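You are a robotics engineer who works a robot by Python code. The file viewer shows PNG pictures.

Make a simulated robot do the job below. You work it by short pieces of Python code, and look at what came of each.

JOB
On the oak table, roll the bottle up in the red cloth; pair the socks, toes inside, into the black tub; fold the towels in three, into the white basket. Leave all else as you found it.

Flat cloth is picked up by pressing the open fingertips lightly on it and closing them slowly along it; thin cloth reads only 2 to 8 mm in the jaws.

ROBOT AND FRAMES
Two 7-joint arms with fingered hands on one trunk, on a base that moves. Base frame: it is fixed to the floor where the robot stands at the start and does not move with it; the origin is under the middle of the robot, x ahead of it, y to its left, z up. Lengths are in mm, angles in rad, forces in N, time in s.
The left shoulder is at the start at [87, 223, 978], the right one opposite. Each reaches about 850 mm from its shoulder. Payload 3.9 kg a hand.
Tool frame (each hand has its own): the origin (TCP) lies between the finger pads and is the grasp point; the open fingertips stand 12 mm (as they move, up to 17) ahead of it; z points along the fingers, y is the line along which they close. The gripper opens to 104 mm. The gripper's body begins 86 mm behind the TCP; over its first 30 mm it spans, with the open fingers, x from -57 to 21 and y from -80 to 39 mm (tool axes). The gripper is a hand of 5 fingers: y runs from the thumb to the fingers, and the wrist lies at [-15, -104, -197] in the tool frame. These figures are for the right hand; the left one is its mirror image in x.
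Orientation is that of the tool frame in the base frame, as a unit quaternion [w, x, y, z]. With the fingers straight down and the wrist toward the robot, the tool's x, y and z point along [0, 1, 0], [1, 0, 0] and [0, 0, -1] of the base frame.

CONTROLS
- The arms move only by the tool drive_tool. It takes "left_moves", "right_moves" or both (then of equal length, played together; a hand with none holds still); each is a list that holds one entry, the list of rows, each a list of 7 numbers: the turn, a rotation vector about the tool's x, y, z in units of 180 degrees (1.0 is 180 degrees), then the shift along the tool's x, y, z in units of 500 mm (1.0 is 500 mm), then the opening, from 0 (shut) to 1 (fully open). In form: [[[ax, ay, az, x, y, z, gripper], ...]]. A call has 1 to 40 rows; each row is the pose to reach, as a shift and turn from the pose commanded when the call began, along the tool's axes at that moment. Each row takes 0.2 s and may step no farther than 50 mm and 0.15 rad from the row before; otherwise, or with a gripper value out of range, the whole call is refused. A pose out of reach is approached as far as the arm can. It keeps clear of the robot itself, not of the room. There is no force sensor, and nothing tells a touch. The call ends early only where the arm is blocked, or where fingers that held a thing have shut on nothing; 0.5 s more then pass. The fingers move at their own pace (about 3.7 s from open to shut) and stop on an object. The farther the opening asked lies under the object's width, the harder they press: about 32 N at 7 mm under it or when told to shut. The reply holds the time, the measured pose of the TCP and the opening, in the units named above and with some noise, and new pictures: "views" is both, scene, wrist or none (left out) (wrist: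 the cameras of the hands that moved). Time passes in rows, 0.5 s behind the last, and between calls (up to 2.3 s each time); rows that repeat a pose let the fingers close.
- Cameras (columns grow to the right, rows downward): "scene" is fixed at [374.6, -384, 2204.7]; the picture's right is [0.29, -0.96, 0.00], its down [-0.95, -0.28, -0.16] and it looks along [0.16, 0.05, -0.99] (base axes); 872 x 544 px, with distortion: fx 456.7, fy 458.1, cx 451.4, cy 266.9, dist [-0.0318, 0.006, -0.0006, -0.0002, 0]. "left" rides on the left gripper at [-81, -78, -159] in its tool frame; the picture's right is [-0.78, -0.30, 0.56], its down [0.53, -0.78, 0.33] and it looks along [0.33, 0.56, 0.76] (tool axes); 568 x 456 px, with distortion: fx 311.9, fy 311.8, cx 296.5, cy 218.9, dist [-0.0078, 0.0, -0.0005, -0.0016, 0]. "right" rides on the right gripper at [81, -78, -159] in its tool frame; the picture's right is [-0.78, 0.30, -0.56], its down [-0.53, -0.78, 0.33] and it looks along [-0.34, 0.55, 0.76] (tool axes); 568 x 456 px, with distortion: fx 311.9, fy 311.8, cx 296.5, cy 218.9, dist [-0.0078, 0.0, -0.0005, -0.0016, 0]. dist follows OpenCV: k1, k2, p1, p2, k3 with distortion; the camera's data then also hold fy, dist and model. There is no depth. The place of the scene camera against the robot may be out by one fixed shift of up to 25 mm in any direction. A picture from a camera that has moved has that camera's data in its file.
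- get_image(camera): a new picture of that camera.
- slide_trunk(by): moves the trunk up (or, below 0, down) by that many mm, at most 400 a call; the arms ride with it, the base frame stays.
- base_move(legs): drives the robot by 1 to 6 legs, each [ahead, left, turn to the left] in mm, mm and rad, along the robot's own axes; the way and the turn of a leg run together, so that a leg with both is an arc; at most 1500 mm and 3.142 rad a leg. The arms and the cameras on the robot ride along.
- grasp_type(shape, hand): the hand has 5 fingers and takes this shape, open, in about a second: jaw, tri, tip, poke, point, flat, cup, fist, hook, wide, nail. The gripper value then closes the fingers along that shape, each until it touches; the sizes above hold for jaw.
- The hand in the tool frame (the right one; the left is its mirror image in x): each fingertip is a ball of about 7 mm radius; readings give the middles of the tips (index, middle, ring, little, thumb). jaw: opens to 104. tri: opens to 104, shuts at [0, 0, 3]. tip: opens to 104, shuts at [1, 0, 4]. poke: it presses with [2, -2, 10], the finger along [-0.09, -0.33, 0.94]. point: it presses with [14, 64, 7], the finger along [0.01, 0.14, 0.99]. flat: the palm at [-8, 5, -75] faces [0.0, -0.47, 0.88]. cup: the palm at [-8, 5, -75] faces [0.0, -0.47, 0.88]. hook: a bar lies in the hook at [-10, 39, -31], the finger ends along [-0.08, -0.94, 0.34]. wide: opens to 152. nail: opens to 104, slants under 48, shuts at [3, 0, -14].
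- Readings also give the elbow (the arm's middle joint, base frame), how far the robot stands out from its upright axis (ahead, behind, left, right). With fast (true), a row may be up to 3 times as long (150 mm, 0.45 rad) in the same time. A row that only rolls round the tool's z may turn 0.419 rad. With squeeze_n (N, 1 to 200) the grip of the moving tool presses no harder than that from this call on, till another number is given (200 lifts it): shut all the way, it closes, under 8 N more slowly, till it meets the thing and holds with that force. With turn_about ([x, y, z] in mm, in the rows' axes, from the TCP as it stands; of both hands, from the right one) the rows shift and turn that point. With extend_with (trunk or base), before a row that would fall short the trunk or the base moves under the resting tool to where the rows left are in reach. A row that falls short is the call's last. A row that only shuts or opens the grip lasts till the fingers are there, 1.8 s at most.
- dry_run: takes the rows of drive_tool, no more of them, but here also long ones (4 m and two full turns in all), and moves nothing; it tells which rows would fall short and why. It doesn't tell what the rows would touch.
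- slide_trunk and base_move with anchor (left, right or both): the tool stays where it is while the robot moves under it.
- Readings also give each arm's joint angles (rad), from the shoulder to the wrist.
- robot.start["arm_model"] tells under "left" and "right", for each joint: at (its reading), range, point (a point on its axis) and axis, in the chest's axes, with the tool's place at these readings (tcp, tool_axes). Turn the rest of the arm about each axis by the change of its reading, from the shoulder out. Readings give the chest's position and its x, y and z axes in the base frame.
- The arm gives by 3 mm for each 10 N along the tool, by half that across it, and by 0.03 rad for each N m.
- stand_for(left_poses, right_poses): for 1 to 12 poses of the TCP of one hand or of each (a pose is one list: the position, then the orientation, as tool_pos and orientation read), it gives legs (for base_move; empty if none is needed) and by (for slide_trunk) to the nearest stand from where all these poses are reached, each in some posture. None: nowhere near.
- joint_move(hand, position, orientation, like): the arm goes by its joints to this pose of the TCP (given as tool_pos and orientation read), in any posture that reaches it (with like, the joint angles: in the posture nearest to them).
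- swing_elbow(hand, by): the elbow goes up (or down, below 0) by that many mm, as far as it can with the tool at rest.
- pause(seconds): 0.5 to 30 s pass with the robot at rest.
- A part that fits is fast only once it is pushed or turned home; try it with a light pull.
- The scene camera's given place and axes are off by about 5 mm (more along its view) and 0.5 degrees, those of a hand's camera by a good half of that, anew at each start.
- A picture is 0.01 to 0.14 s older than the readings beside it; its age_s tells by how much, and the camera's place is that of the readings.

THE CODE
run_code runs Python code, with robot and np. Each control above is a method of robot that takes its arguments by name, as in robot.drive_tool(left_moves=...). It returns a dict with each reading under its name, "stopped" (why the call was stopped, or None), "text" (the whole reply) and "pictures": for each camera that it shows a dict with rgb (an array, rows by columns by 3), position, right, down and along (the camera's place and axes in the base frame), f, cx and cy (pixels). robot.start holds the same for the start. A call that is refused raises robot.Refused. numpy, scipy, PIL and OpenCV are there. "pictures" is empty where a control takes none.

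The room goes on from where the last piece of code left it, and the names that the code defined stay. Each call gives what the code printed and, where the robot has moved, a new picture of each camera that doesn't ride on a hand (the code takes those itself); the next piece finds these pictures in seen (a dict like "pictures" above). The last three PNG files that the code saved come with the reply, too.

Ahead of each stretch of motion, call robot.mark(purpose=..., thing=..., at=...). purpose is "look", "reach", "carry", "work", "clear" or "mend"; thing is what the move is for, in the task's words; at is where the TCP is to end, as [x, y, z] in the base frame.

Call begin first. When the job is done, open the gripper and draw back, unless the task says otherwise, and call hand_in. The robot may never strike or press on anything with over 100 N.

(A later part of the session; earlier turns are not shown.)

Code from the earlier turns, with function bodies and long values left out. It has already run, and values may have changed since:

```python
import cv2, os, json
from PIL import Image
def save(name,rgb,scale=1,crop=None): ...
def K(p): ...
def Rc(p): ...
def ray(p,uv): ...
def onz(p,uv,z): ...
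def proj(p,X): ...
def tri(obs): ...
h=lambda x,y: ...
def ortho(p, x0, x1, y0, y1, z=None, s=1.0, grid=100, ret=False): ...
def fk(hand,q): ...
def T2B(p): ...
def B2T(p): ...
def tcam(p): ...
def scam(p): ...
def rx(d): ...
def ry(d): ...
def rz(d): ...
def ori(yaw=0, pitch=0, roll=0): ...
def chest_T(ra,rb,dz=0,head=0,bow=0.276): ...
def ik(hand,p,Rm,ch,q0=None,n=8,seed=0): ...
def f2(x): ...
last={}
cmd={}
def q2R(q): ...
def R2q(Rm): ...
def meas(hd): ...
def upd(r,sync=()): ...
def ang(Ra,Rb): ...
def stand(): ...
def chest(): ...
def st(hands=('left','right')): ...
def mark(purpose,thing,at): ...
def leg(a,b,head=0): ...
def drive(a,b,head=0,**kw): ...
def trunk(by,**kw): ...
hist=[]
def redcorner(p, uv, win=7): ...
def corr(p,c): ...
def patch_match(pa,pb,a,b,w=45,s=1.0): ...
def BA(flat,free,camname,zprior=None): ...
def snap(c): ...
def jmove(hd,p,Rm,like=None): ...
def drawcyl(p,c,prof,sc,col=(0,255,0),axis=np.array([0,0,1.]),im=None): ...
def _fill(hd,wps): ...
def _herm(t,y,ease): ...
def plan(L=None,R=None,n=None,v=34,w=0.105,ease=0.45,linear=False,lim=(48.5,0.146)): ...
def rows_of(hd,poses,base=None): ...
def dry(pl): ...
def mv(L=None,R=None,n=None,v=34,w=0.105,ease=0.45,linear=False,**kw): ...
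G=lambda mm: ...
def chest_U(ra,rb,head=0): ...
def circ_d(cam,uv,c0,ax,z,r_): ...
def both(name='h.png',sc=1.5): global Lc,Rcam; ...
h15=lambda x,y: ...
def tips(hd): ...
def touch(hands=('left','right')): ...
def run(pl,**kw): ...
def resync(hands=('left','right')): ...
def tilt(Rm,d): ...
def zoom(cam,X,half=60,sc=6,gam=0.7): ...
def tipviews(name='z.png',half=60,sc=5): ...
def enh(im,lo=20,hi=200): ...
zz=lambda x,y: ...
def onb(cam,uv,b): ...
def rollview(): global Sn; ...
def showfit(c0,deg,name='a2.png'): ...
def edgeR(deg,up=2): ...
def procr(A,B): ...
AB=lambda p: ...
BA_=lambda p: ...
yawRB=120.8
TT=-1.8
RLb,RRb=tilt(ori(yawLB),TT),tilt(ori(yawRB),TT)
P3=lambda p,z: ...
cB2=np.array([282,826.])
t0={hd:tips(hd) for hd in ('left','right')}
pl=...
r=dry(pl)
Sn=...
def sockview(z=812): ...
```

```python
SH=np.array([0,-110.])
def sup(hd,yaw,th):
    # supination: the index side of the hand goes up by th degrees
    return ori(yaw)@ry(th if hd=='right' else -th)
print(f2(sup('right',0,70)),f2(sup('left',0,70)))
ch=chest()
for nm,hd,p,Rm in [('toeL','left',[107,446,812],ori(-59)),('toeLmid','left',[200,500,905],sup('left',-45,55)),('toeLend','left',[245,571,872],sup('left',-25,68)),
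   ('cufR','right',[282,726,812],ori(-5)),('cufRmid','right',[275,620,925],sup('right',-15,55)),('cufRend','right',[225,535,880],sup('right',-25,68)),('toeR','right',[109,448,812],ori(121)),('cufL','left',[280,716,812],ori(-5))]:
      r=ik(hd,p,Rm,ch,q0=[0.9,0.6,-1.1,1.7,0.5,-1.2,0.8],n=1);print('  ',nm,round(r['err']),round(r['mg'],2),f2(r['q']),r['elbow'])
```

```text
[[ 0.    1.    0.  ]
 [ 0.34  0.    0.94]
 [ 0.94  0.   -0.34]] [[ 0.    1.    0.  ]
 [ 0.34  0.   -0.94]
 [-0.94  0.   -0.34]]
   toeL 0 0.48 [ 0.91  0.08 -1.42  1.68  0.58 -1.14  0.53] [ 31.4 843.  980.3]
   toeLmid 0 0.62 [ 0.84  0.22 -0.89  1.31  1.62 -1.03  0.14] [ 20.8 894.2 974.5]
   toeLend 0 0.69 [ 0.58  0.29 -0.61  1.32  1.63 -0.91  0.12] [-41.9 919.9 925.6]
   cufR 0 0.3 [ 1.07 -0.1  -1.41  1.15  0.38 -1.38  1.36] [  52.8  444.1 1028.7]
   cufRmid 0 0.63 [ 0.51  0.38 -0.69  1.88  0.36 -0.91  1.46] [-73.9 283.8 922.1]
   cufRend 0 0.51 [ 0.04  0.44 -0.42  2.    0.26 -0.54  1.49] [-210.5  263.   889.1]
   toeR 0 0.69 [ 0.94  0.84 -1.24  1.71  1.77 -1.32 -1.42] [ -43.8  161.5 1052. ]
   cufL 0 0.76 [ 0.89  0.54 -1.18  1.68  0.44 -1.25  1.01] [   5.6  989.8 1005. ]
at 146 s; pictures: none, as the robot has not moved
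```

```python
mark('mend','socks',[108,448,818])
pl=plan(R=[([212,640,874],),([132,570,840],RRb),([107,522,819],),([107,446,817],)],
        L=[([280,825,820],ori(-20)),([280,824,818],RLb),([280,790,817],),([280,716,817],)],v=[22,22,16,20])
r=dry(pl)
if 'every row' in r['text']:
    run(pl);st();both();Sn=snap('scene')
    Image.fromarray(np.hstack([enh(ortho(x,20,380,360,790,z=806,s=1.45,grid=50),0,200) for x in (Lc,Rcam,Sn)])).save('o.png')
```

```text
17 rows; dry: every row is in reach
left fingertips at the last pose, as now bent (base frame): [[913.0, 553.0, 814.0], [915.0, 566.0, 814.0], [915.0, 582.0, 816.0], [921.0, 596.0, 829.0], [898.0, 558.0, 817.0]]
right fingertips at the last pose, as now bent (base frame): [[667.0, 335.0, 812.0], [688.0, 339.0, 813.0], [704.0, 337.0, 817.0], [717.0, 344.0, 829.0], [678.0, 327.0, 819.0]]
left p [280. 715. 816.] dp [ 0. -1. -1.] dR 0.005 w 8.3 q [ 1.07  0.6  -1.43  1.72  0.48 -1.17  1.2 ] elb [  24.8 1002.8 1049. ]
right p [106.9 444.1 817.4] dp [-0.1 -1.9  0.4] dR 0.005 w 2.0 q [ 1.4   0.86 -1.87  1.71  2.12 -1.02 -1.58] elb [ -11.   153.1 1138. ]
t 150.7 stand [-244.83  613.3    -0.02] chest [-264.5  615.8 1189.6] trunk [-304.0, 88.0]
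at 151 s; pictures: scene, h.png, o.png
```

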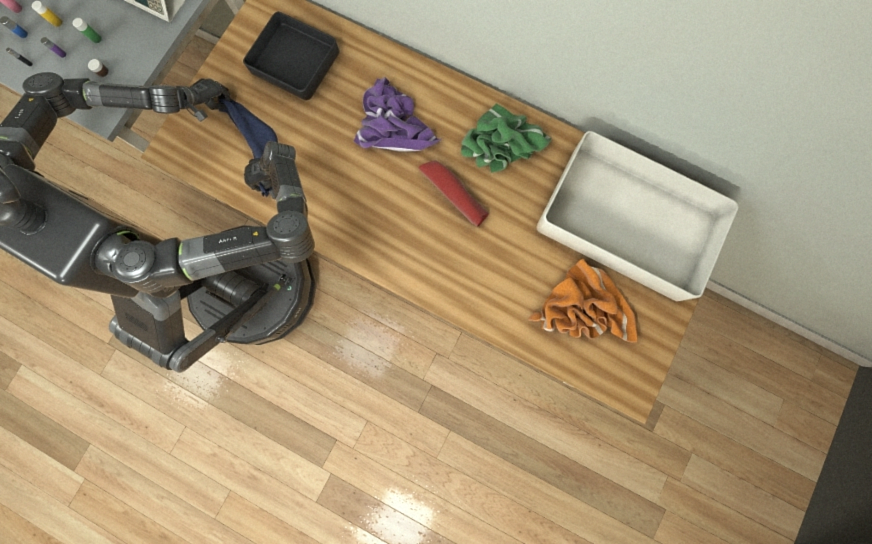

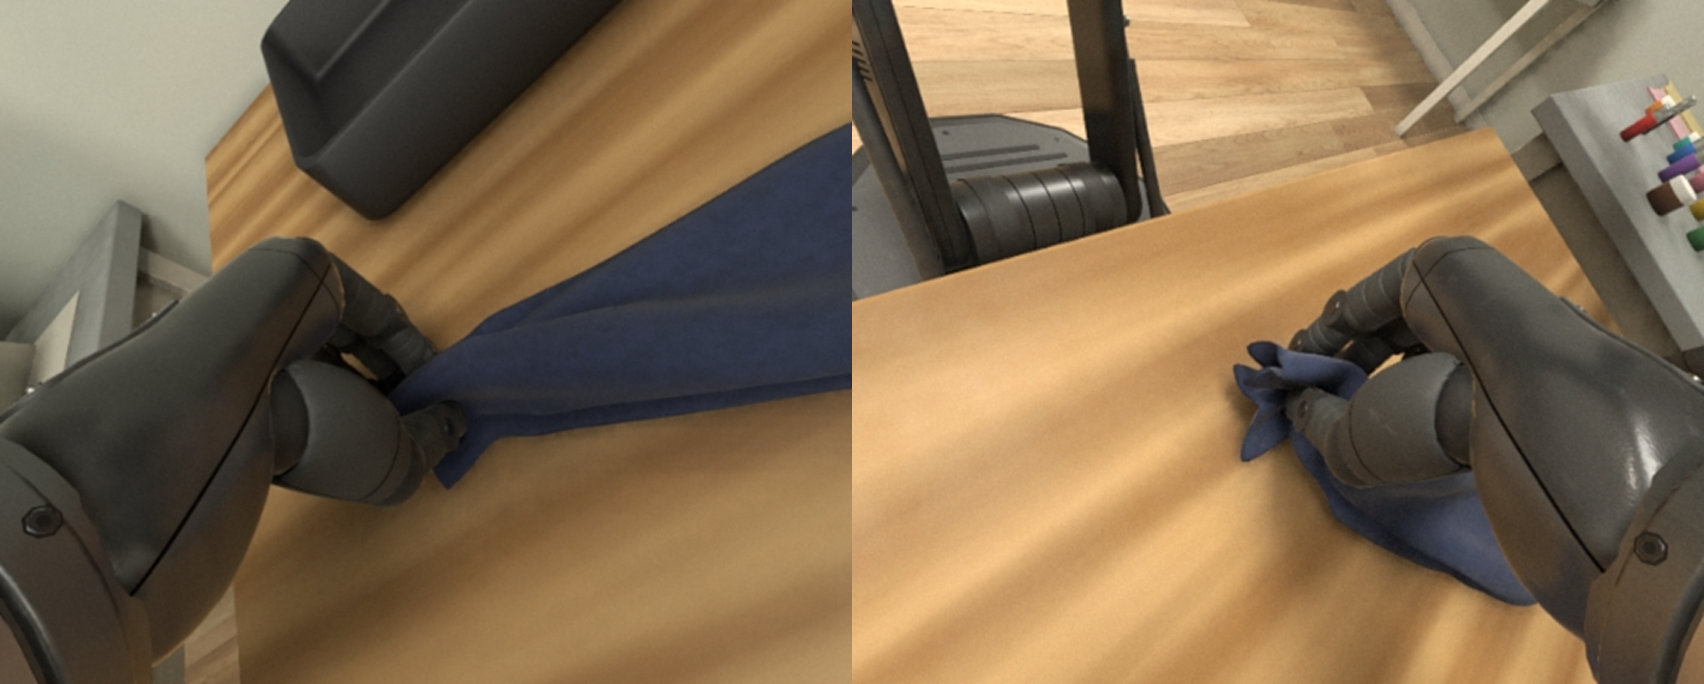

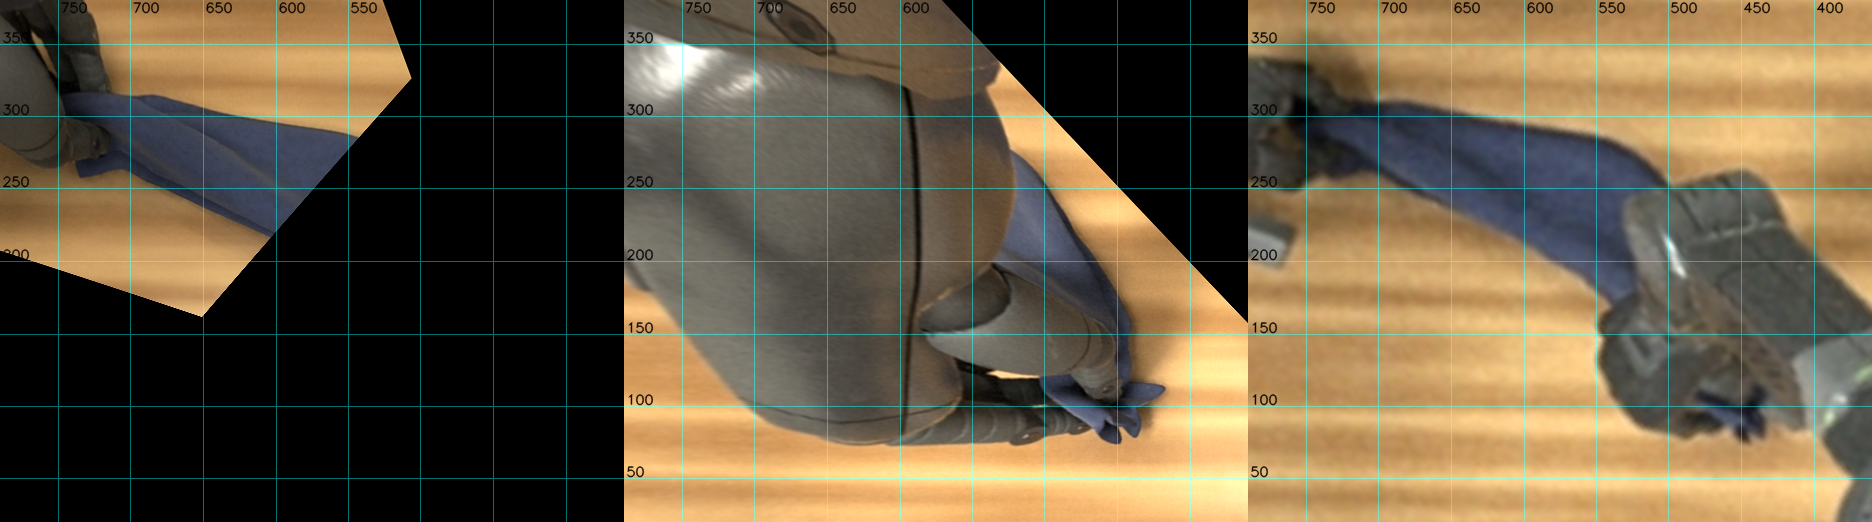

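```python
resync()
mark('clear','socks',[190,270,930])
pl=plan(R=[([107,445,814],None,G(8)),([107,445,814],None,G(52)),([108,440,865],None,G(60)),([150,300,925],ori(85),G(58)),([175,255,930],ori(70),G(58))],
        L=[([280,715,815],None,G(8)),([280,715,815],None,G(52)),([278,713,865],None,G(60)),([200,600,900],ori(-35),G(62)),([110,455,875],tilt(ori(-57),TT),G(62))],n=[2,8,3,None,None],v=32)
r=dry(pl)
if 'every row' in r['text']:
    run(pl);st();both();Sn=snap('scene')
    Image.fromarray(np.hstack([enh(ortho(x,20,380,360,790,z=806,s=1.45,grid=50),0,200) for x in (Lc,Rcam,Sn)])).save('o.png')
```

```text
25 rows; dry: every row is in reach
left fingertips at the last pose, as now bent (base frame): [[689.0, 321.0, 873.0], [700.0, 328.0, 873.0], [713.0, 338.0, 874.0], [728.0, 342.0, 888.0], [684.0, 336.0, 876.0]]
right fingertips at the last pose, as now bent (base frame): [[711.0, 142.0, 925.0], [727.0, 129.0, 926.0], [737.0, 115.0, 930.0], [750.0, 109.0, 942.0], [712.0, 128.0, 932.0]]
left p [109.6 455.7 875. ] dp [-0.4  0.7  0. ] dR 0.007 w 61.0 q [ 1.2   0.14 -1.56  1.84  0.7  -1.13  0.8 ] elb [  78.4  860.3 1060. ]
right p [174.2 256.1 929.3] dp [-0.8  1.1 -0.7] dR 0.005 w 58.3 q [ 1.68  1.32 -1.85  1.67  2.15 -1.01 -1.11] elb [-134.3   78.7 1191. ]
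t 159.1 stand [-244.83  613.3    -0.02] chest [-265.   613.3 1189. ] trunk [-304.0, 88.0]
at 159 s; pictures: scene, h.png, o.png
```

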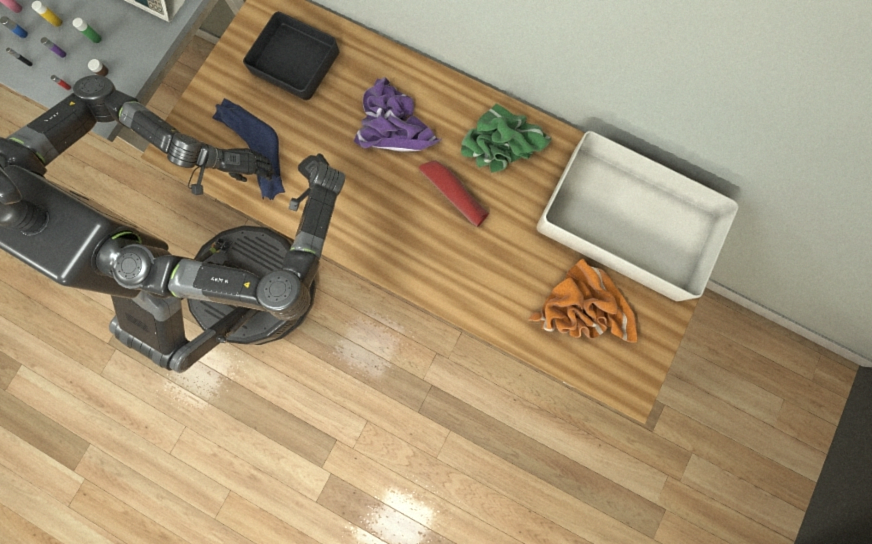

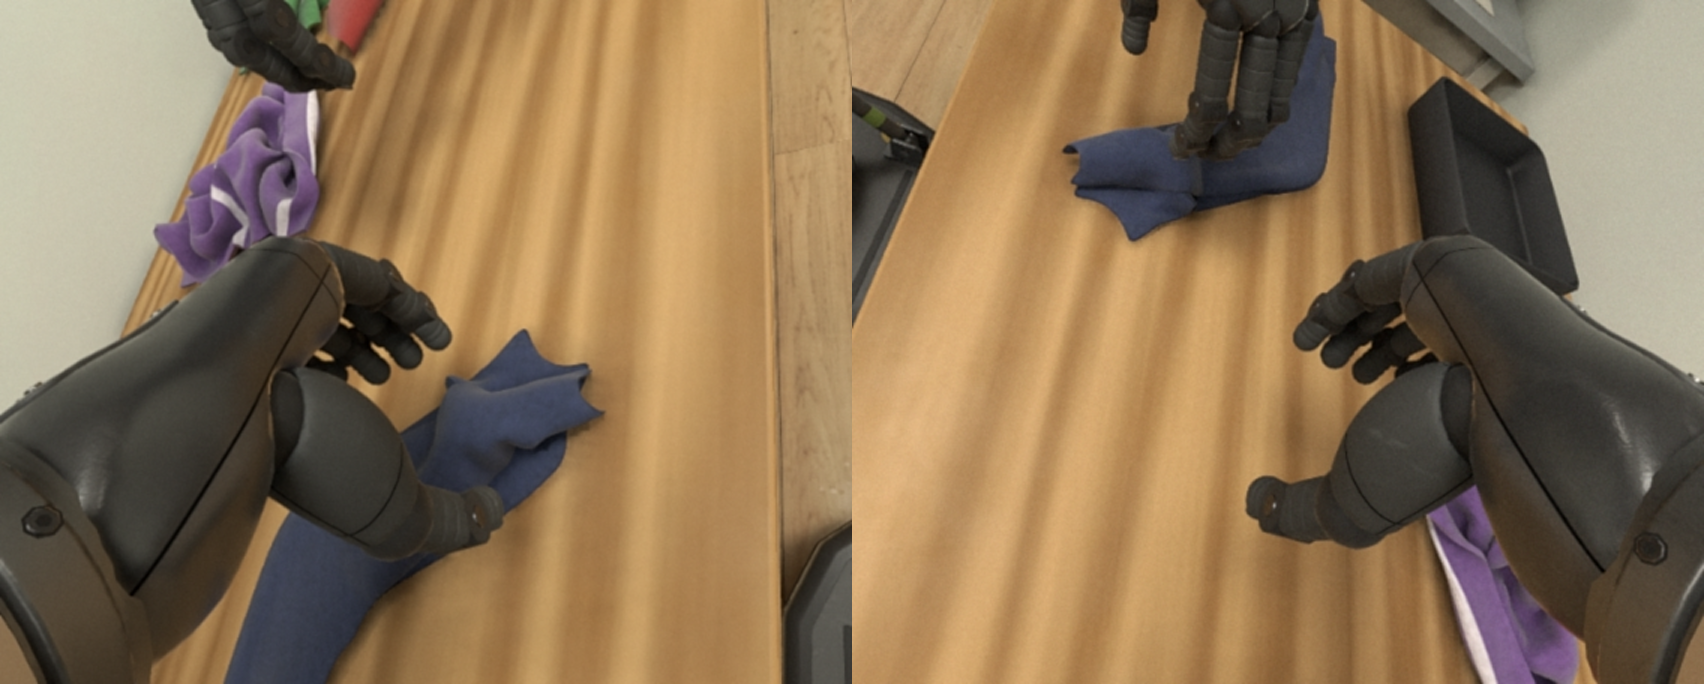

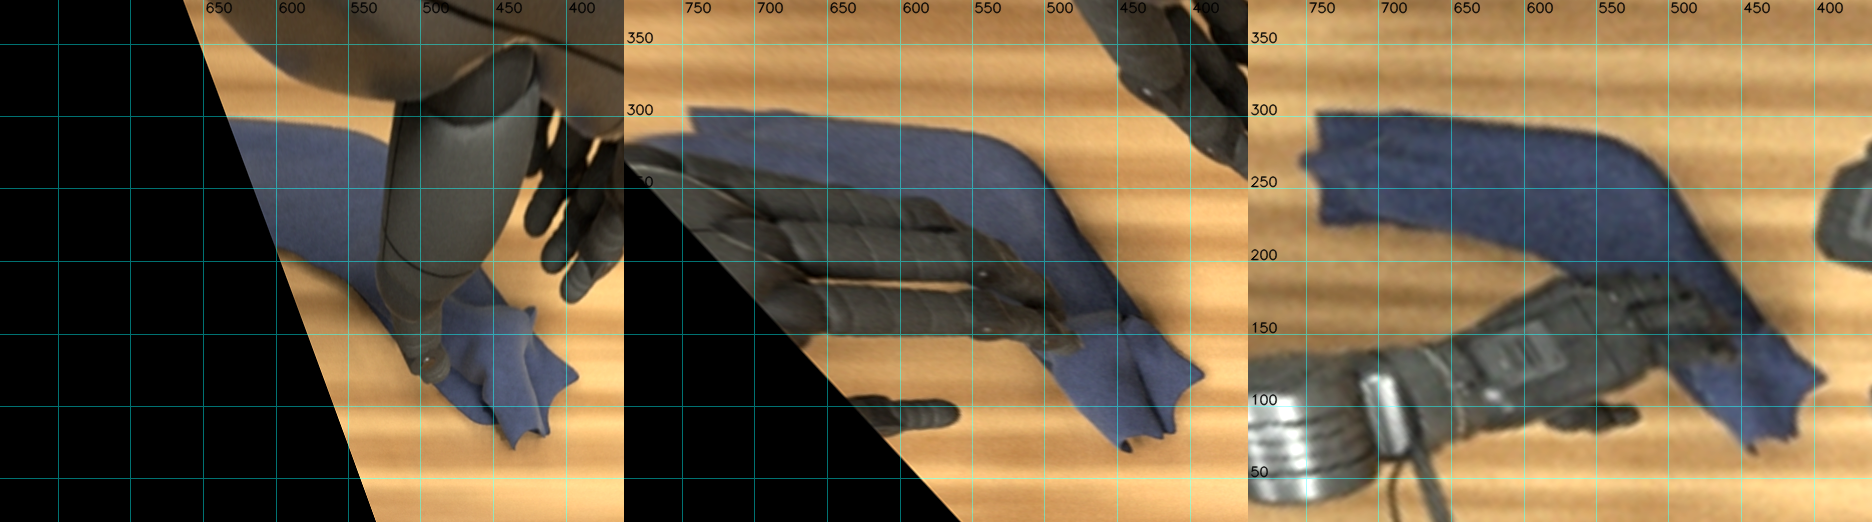

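```python
resync()
mark('reach','socks',[119,443,811])
RLt=tilt(ori(-45),TT)
mv(L=[([119,443,835],RLt,G(54)),([119,443,810.5],RLt,G(52))],v=[18,8]);t0['left']=tips('left');touch(['left'])
L9=snap('left')
mv(L=[(None,None,G(4)),(None,None,0)],n=[13,1],linear=True);touch(['left'])
both();Image.fromarray(np.hstack([zoom(L9,cmd['left'][0],100,3),zoom(Lc,cmd['left'][0],100,3),zoom(Rcam,cmd['left'][0],60,5)])).save('z.png')
```

```text
left cmd z 810.5 dp [ 0.4 -0.6  2.8] drot [ 0.001 -0.003  0.007] w 52.5 dtips z [0. 0. 0. 0. 0.] y [0. 0. 0. 0. 0.]
left cmd z 810.5 dp [ 0.1 -0.3  1.5] drot [-0.001 -0.004  0.004] w 6.5 dtips z [-2.8 -1.6  0.9  0.3 -6. ] y [-26.1 -21.1 -26.3 -24.9  36.8]
at 166 s; pictures: scene, h.png, z.png
```

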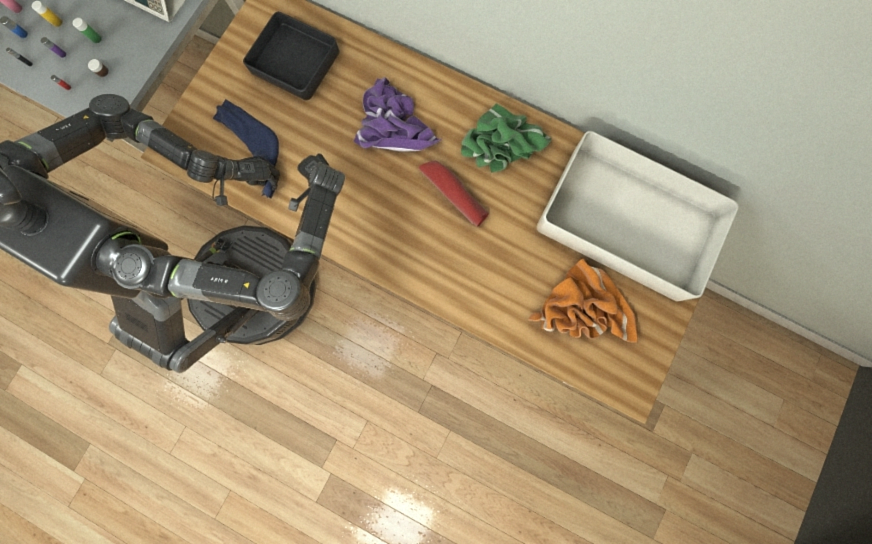

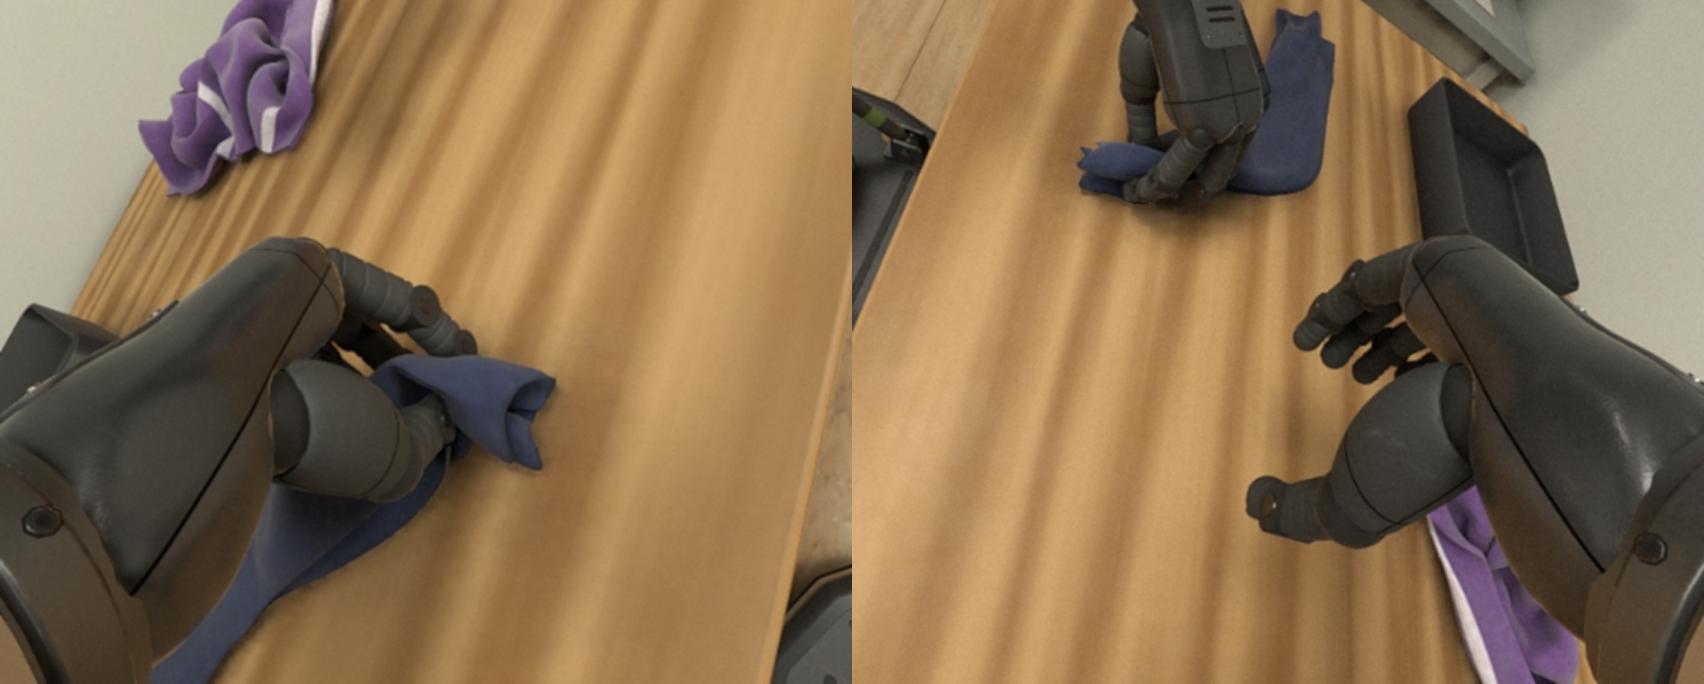

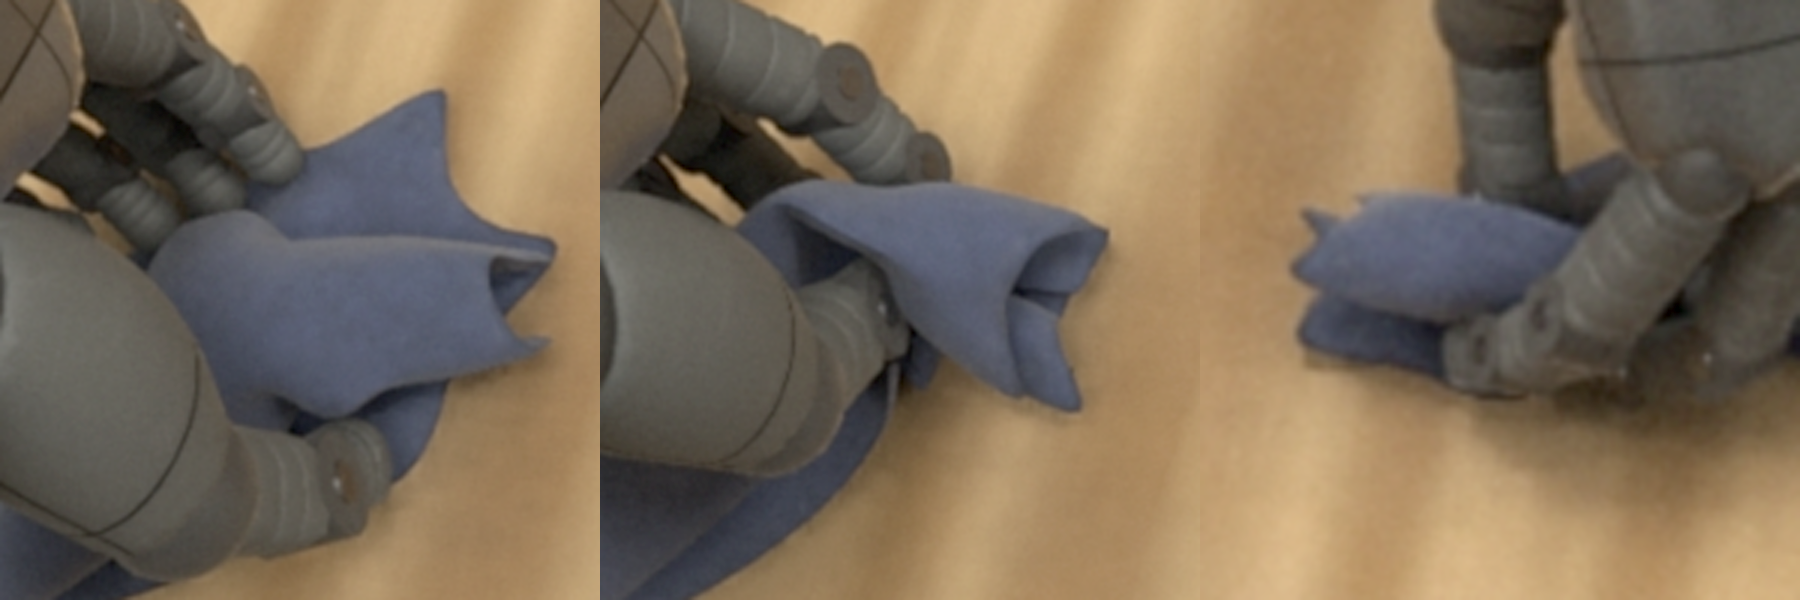

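```python
mark('work','socks',[220,560,874])
pl=plan(L=[([122,446,848],sup('left',-44,14)),([148,468,886],sup('left',-40,40)),([188,510,896],sup('left',-35,62)),([221,561,874],sup('left',-30,72))],v=16,w=0.12)
r=dry(pl)
if 'every row' in r['text']:
    run(pl);st(['left']);both();Sn=snap('scene')
    Image.fromarray(np.hstack([zoom(Lc,cmd['left'][0],130,3),zoom(Rcam,[220,560,830],65,6)])).save('z.png')
    Image.fromarray(np.hstack([enh(ortho(x,20,380,360,790,z=806,s=1.45,grid=50),0,200) for x in (Lc,Rcam,Sn)])).save('o.png')
```

```text
15 rows; dry: every row is in reach
left fingertips at the last pose, as now bent (base frame): [[815.0, 405.0, 887.0], [823.0, 408.0, 862.0], [825.0, 418.0, 847.0], [836.0, 429.0, 836.0], [818.0, 415.0, 874.0]]
left p [222.  560.6 873.7] dp [ 1.  -0.4 -0.3] dR 0.013 w 2.7 q [ 0.69  0.4  -0.89  1.29  2.03 -0.81 -0.04] elb [-22.7 947.9 953. ]
t 169.8 stand [-244.83  613.3    -0.02] chest [-264.9  614.3 1189.2] trunk [-304.0, 88.0]
at 170 s; pictures: scene, h.png, z.png, o.png
```

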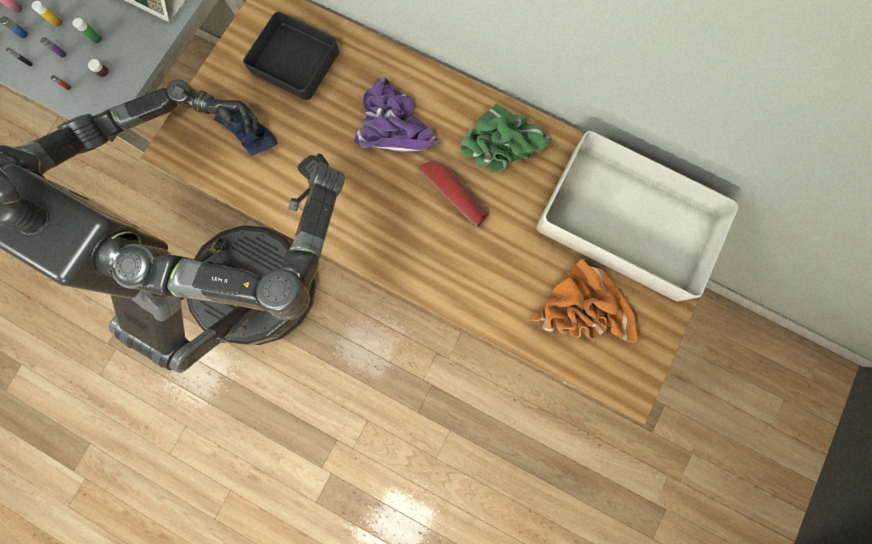

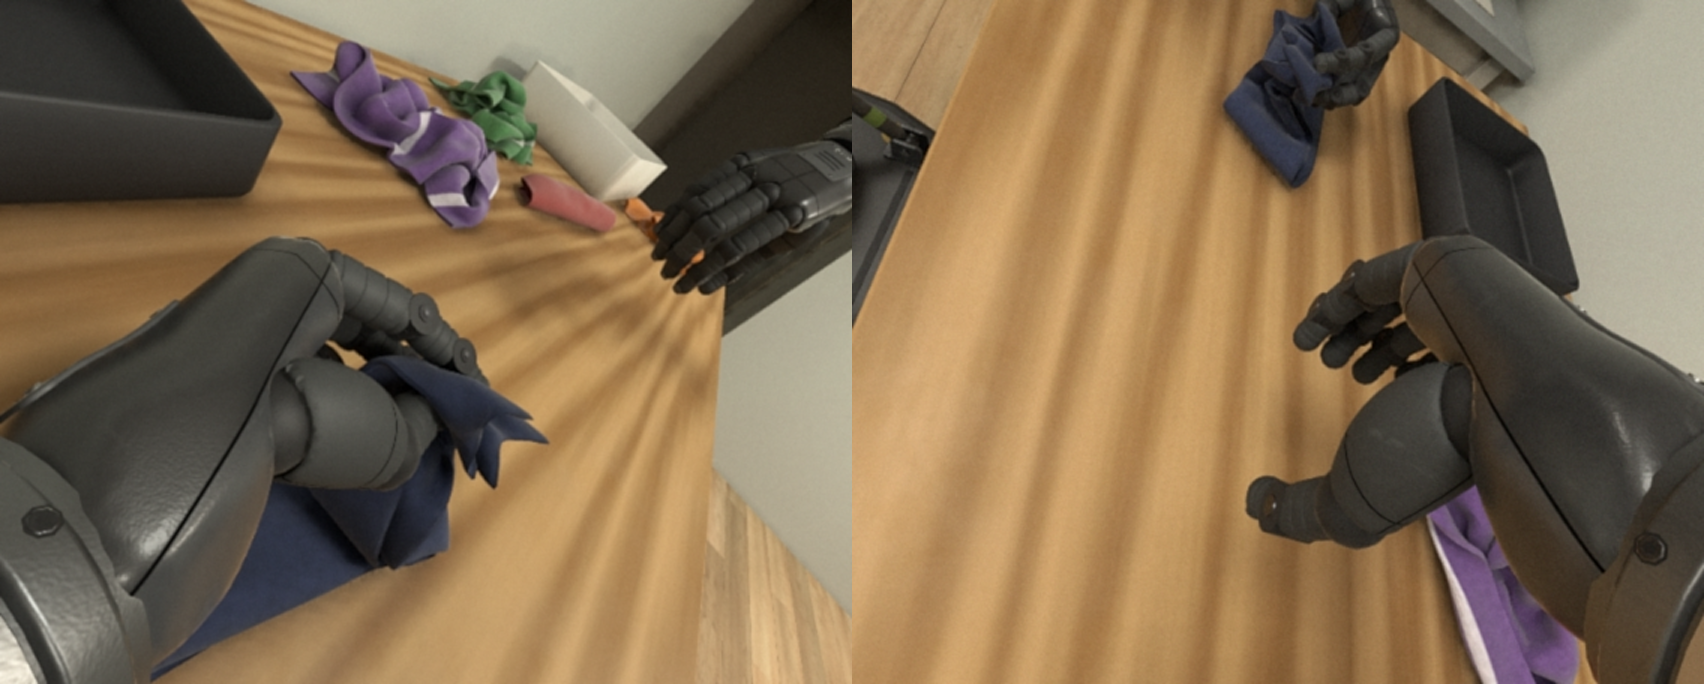

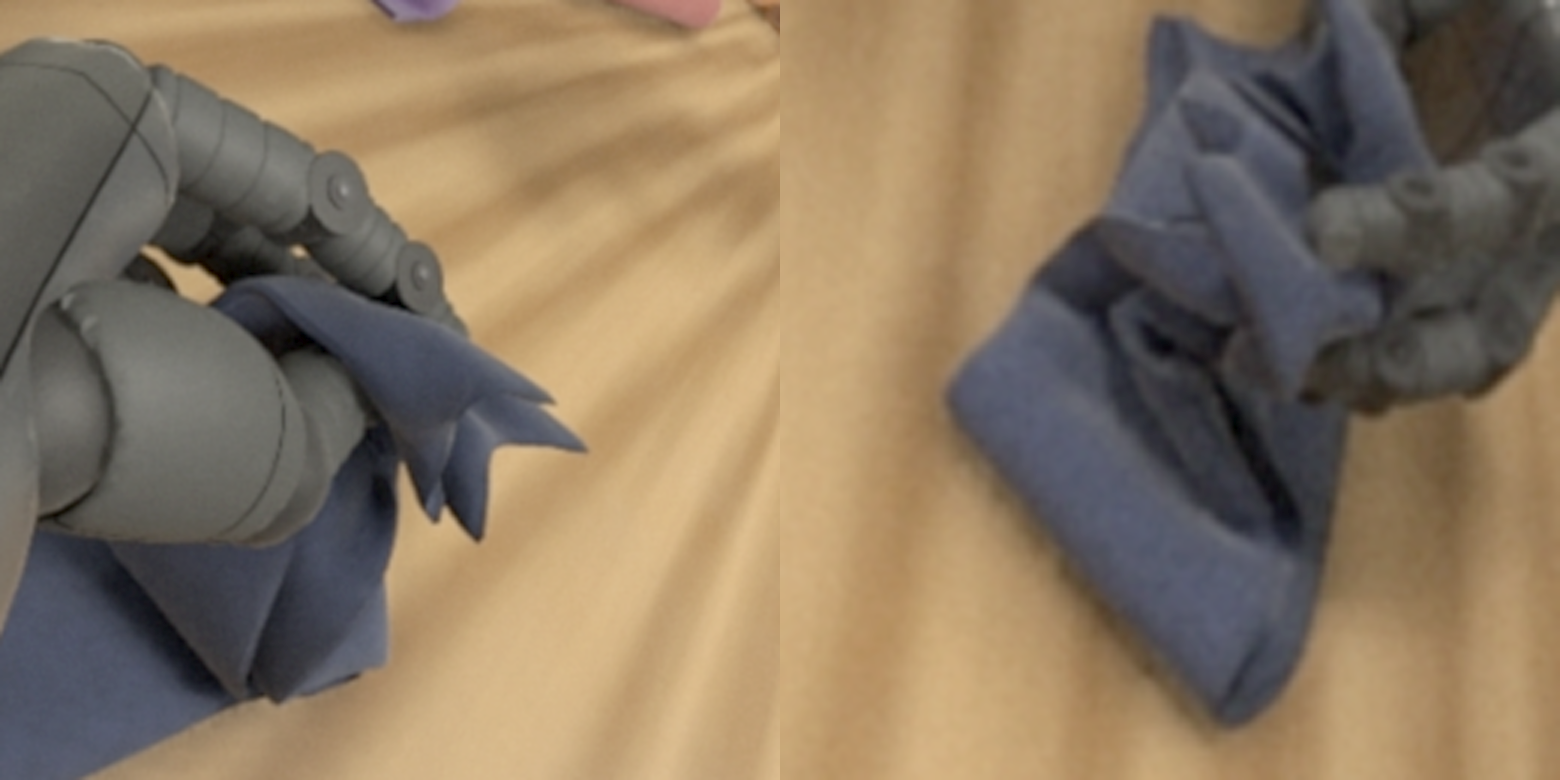

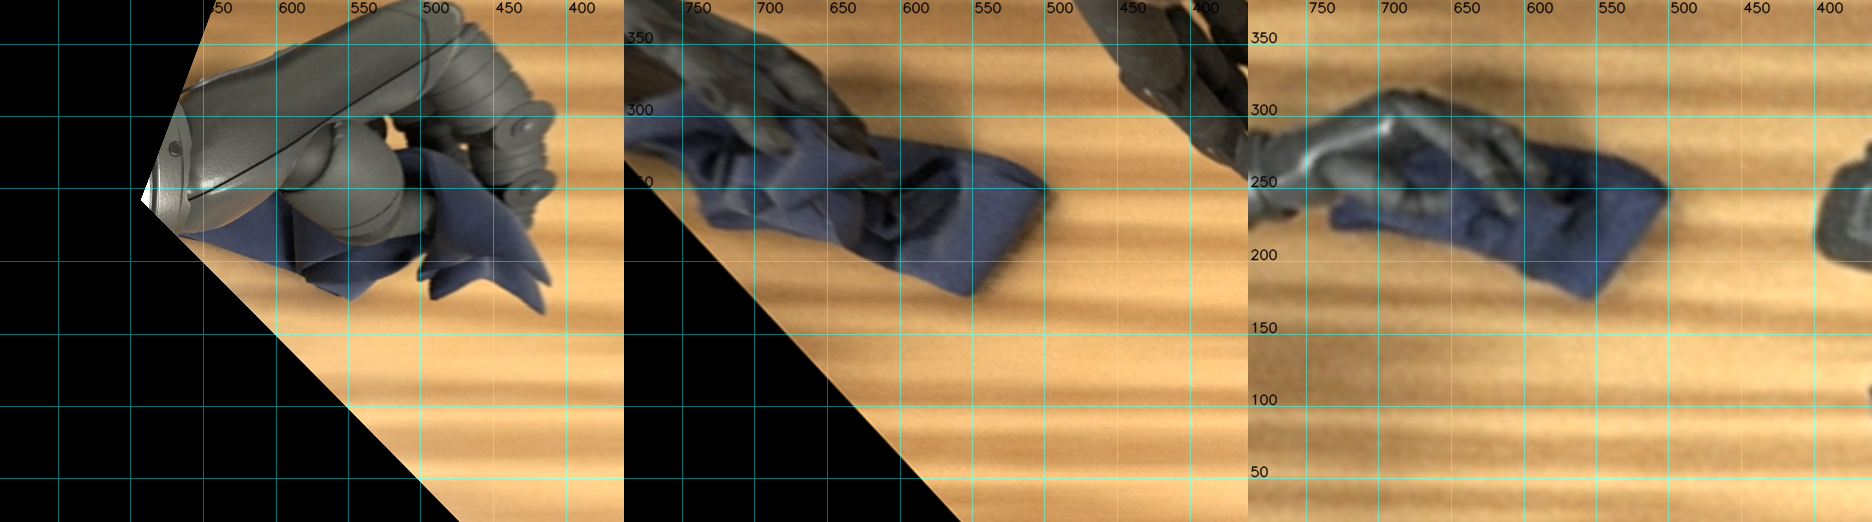

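```python
mark('clear','socks',[240,800,900])
pl=plan(L=[([224,568,870],sup('left',-26,75),0),([225,571,870],None,G(12)),([246,640,872],sup('left',-22,72),G(26)),([255,760,920],sup('left',-40,45),G(50)),([215,850,945],ori(-65,0,-10),G(75))],n=[2,3,6,None,None],v=30)
r=dry(pl)
if 'every row' in r['text']:
    run(pl);st(['left']);both();Sn=snap('scene')
    Image.fromarray(np.hstack([zoom(Lc,[240,630,815],110,3.5),zoom(Rcam,[220,600,830],55,7)])).save('z.png')
    Image.fromarray(np.hstack([enh(ortho(x,130,380,470,790,z=810,s=1.9,grid=50),0,200) for x in (Lc,Rcam,Sn)])).save('o.png')
```

```text
24 rows; dry: every row is in reach
left fingertips at the last pose, as now bent (base frame): [[852.0, 694.0, 944.0], [877.0, 690.0, 936.0], [891.0, 703.0, 938.0], [908.0, 706.0, 947.0], [867.0, 694.0, 947.0]]
left p [217.  850.8 943.6] dp [ 2.   0.8 -1.4] dR 0.010 w 74.5 q [ 0.99  0.97 -0.87  1.62  1.75 -1.32 -0.58] elb [ -50.4 1098.4 1086. ]
t 175.4 stand [-244.83  613.3    -0.02] chest [-265.3  615.4 1190.1] trunk [-304.0, 88.0]
at 175 s; pictures: scene, h.png, z.png, o.png
```

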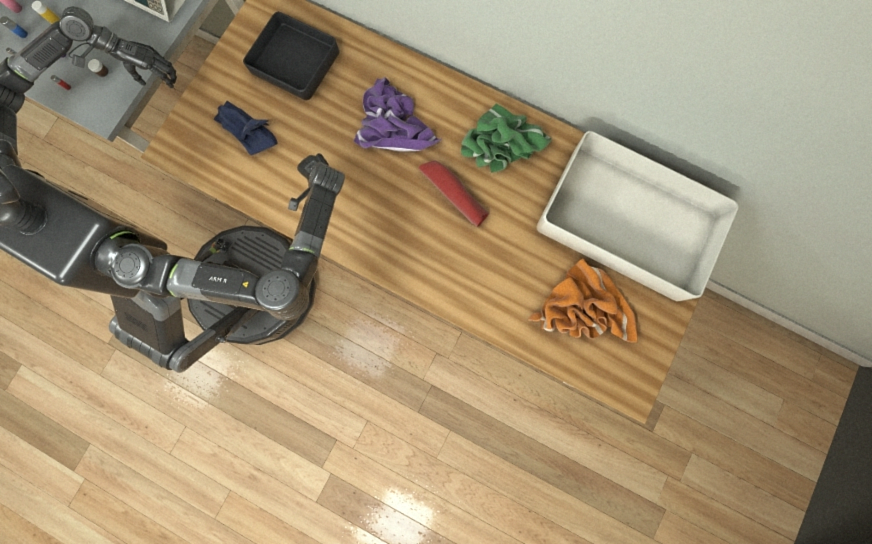

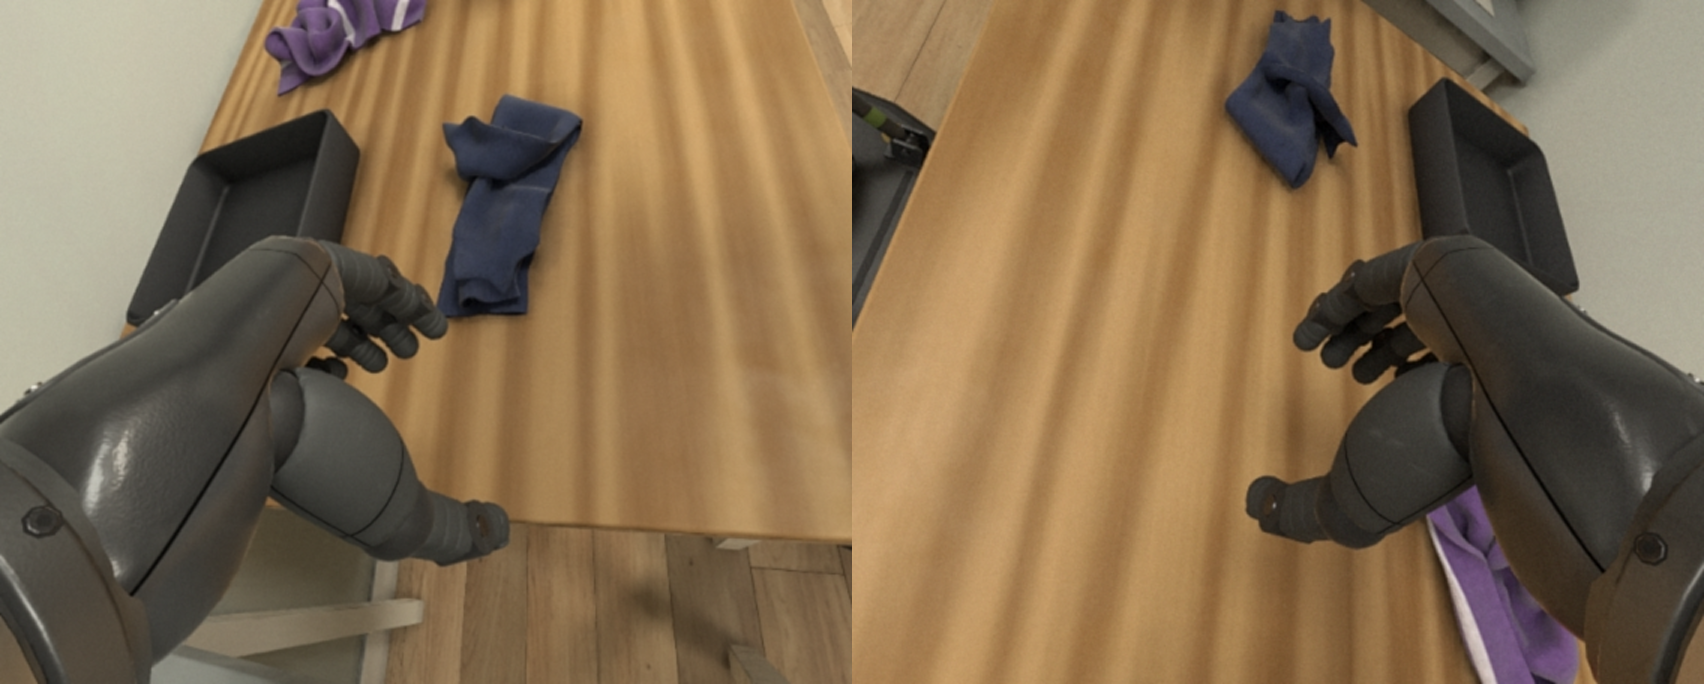

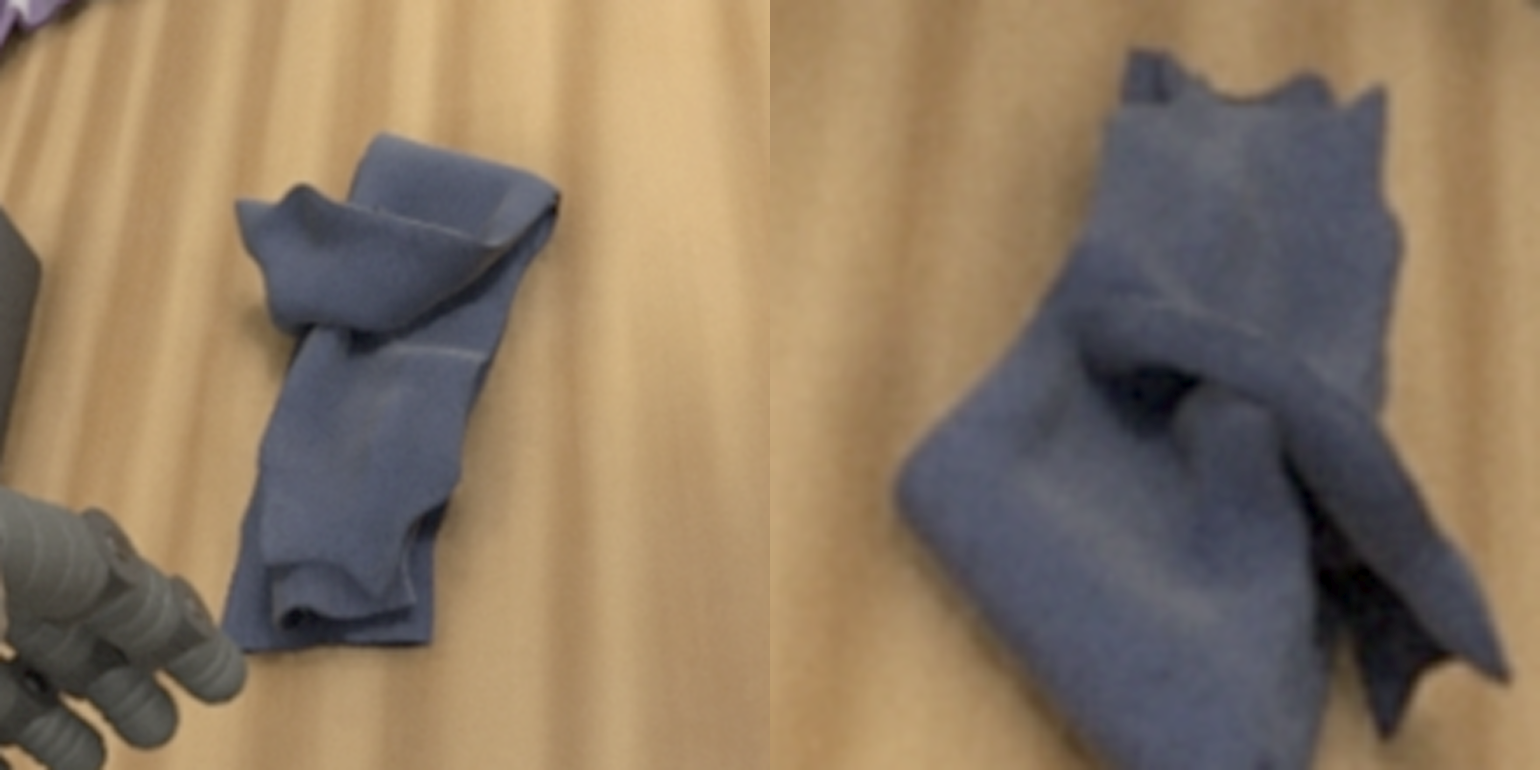

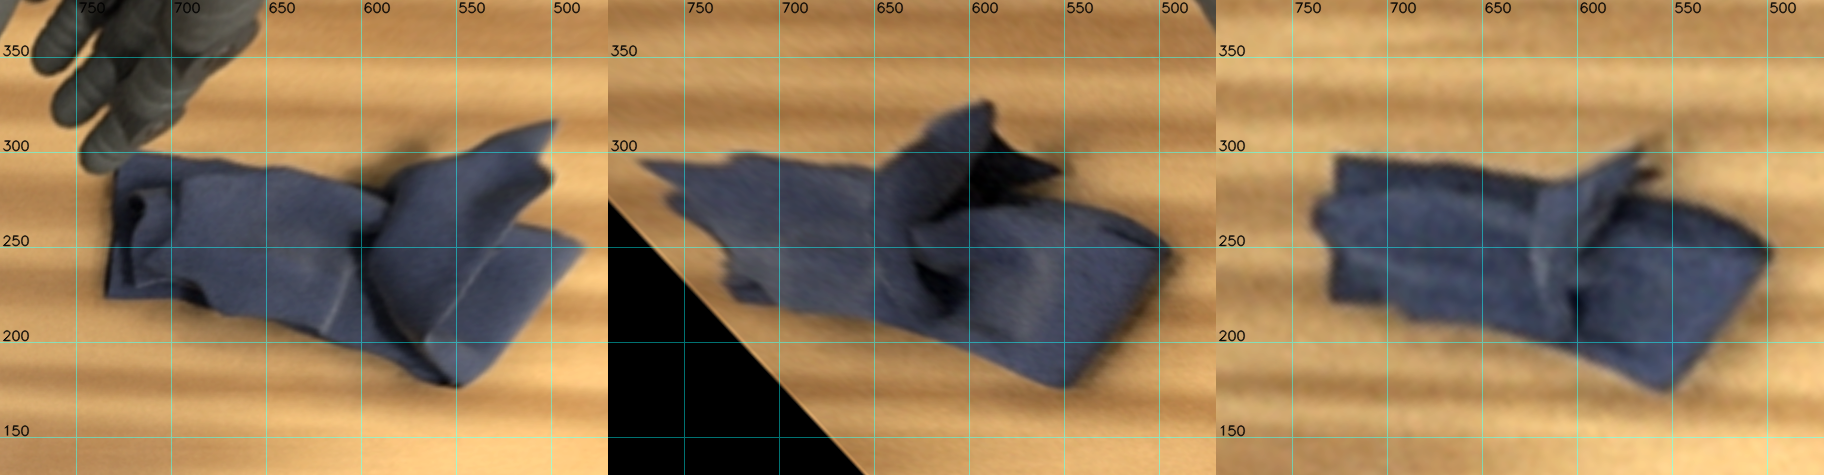

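```python
def crop(cam,X,half,sc,gam=0.6,grid=20):
    u,v=proj(cam,X)[0];H,W=cam['rgb'].shape[:2]
    u0=int(np.clip(u,half,W-half))-half;v0=int(np.clip(v,half,H-half))-half
    a=cv2.resize(cam['rgb'][v0:v0+2*half,u0:u0+2*half],None,fx=sc,fy=sc,interpolation=cv2.INTER_CUBIC)
    a=(255*(a/255.)**gam).astype(np.uint8)
    if grid:
        for u_ in range((u0//grid+1)*grid,u0+2*half,grid):
            x=int((u_-u0+.5)*sc);cv2.line(a,(x,0),(x,8),(255,0,0),1);cv2.putText(a,str(u_),(x-12,20),cv2.FONT_HERSHEY_SIMPLEX,0.4,(255,0,0),1,cv2.LINE_AA)
        for v_ in range((v0//grid+1)*grid,v0+2*half,grid):
            y=int((v_-v0+.5)*sc);cv2.line(a,(0,y),(8,y),(255,0,0),1);cv2.putText(a,str(v_),(10,y+4),cv2.FONT_HERSHEY_SIMPLEX,0.4,(255,0,0),1,cv2.LINE_AA)
    return a,(lambda x,y:(u0+(x+.5)/sc-.5,v0+(y+.5)/sc-.5))
def avg(c,n=6):
    ps=[snap(c) for i in range(n)];q=dict(ps[-1]);q['rgb']=np.mean([p['rgb'].astype(np.float32) for p in ps],0).round().astype(np.uint8)
    for k in ('position',): q[k]=np.mean([p[k] for p in ps],0)
    del hist[-n:];hist.append((last.get('time'),c,q));return q
Lc,Rcam,Sn=avg('left'),avg('right'),avg('scene')
a,fa=crop(Lc,[240,600,815],75,6);b,fb=crop(Rcam,[240,600,825],60,7.5);
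Image.fromarray(np.hstack([a,b])).save('z.png')
```

```text
at 175 s; pictures: z.png
```

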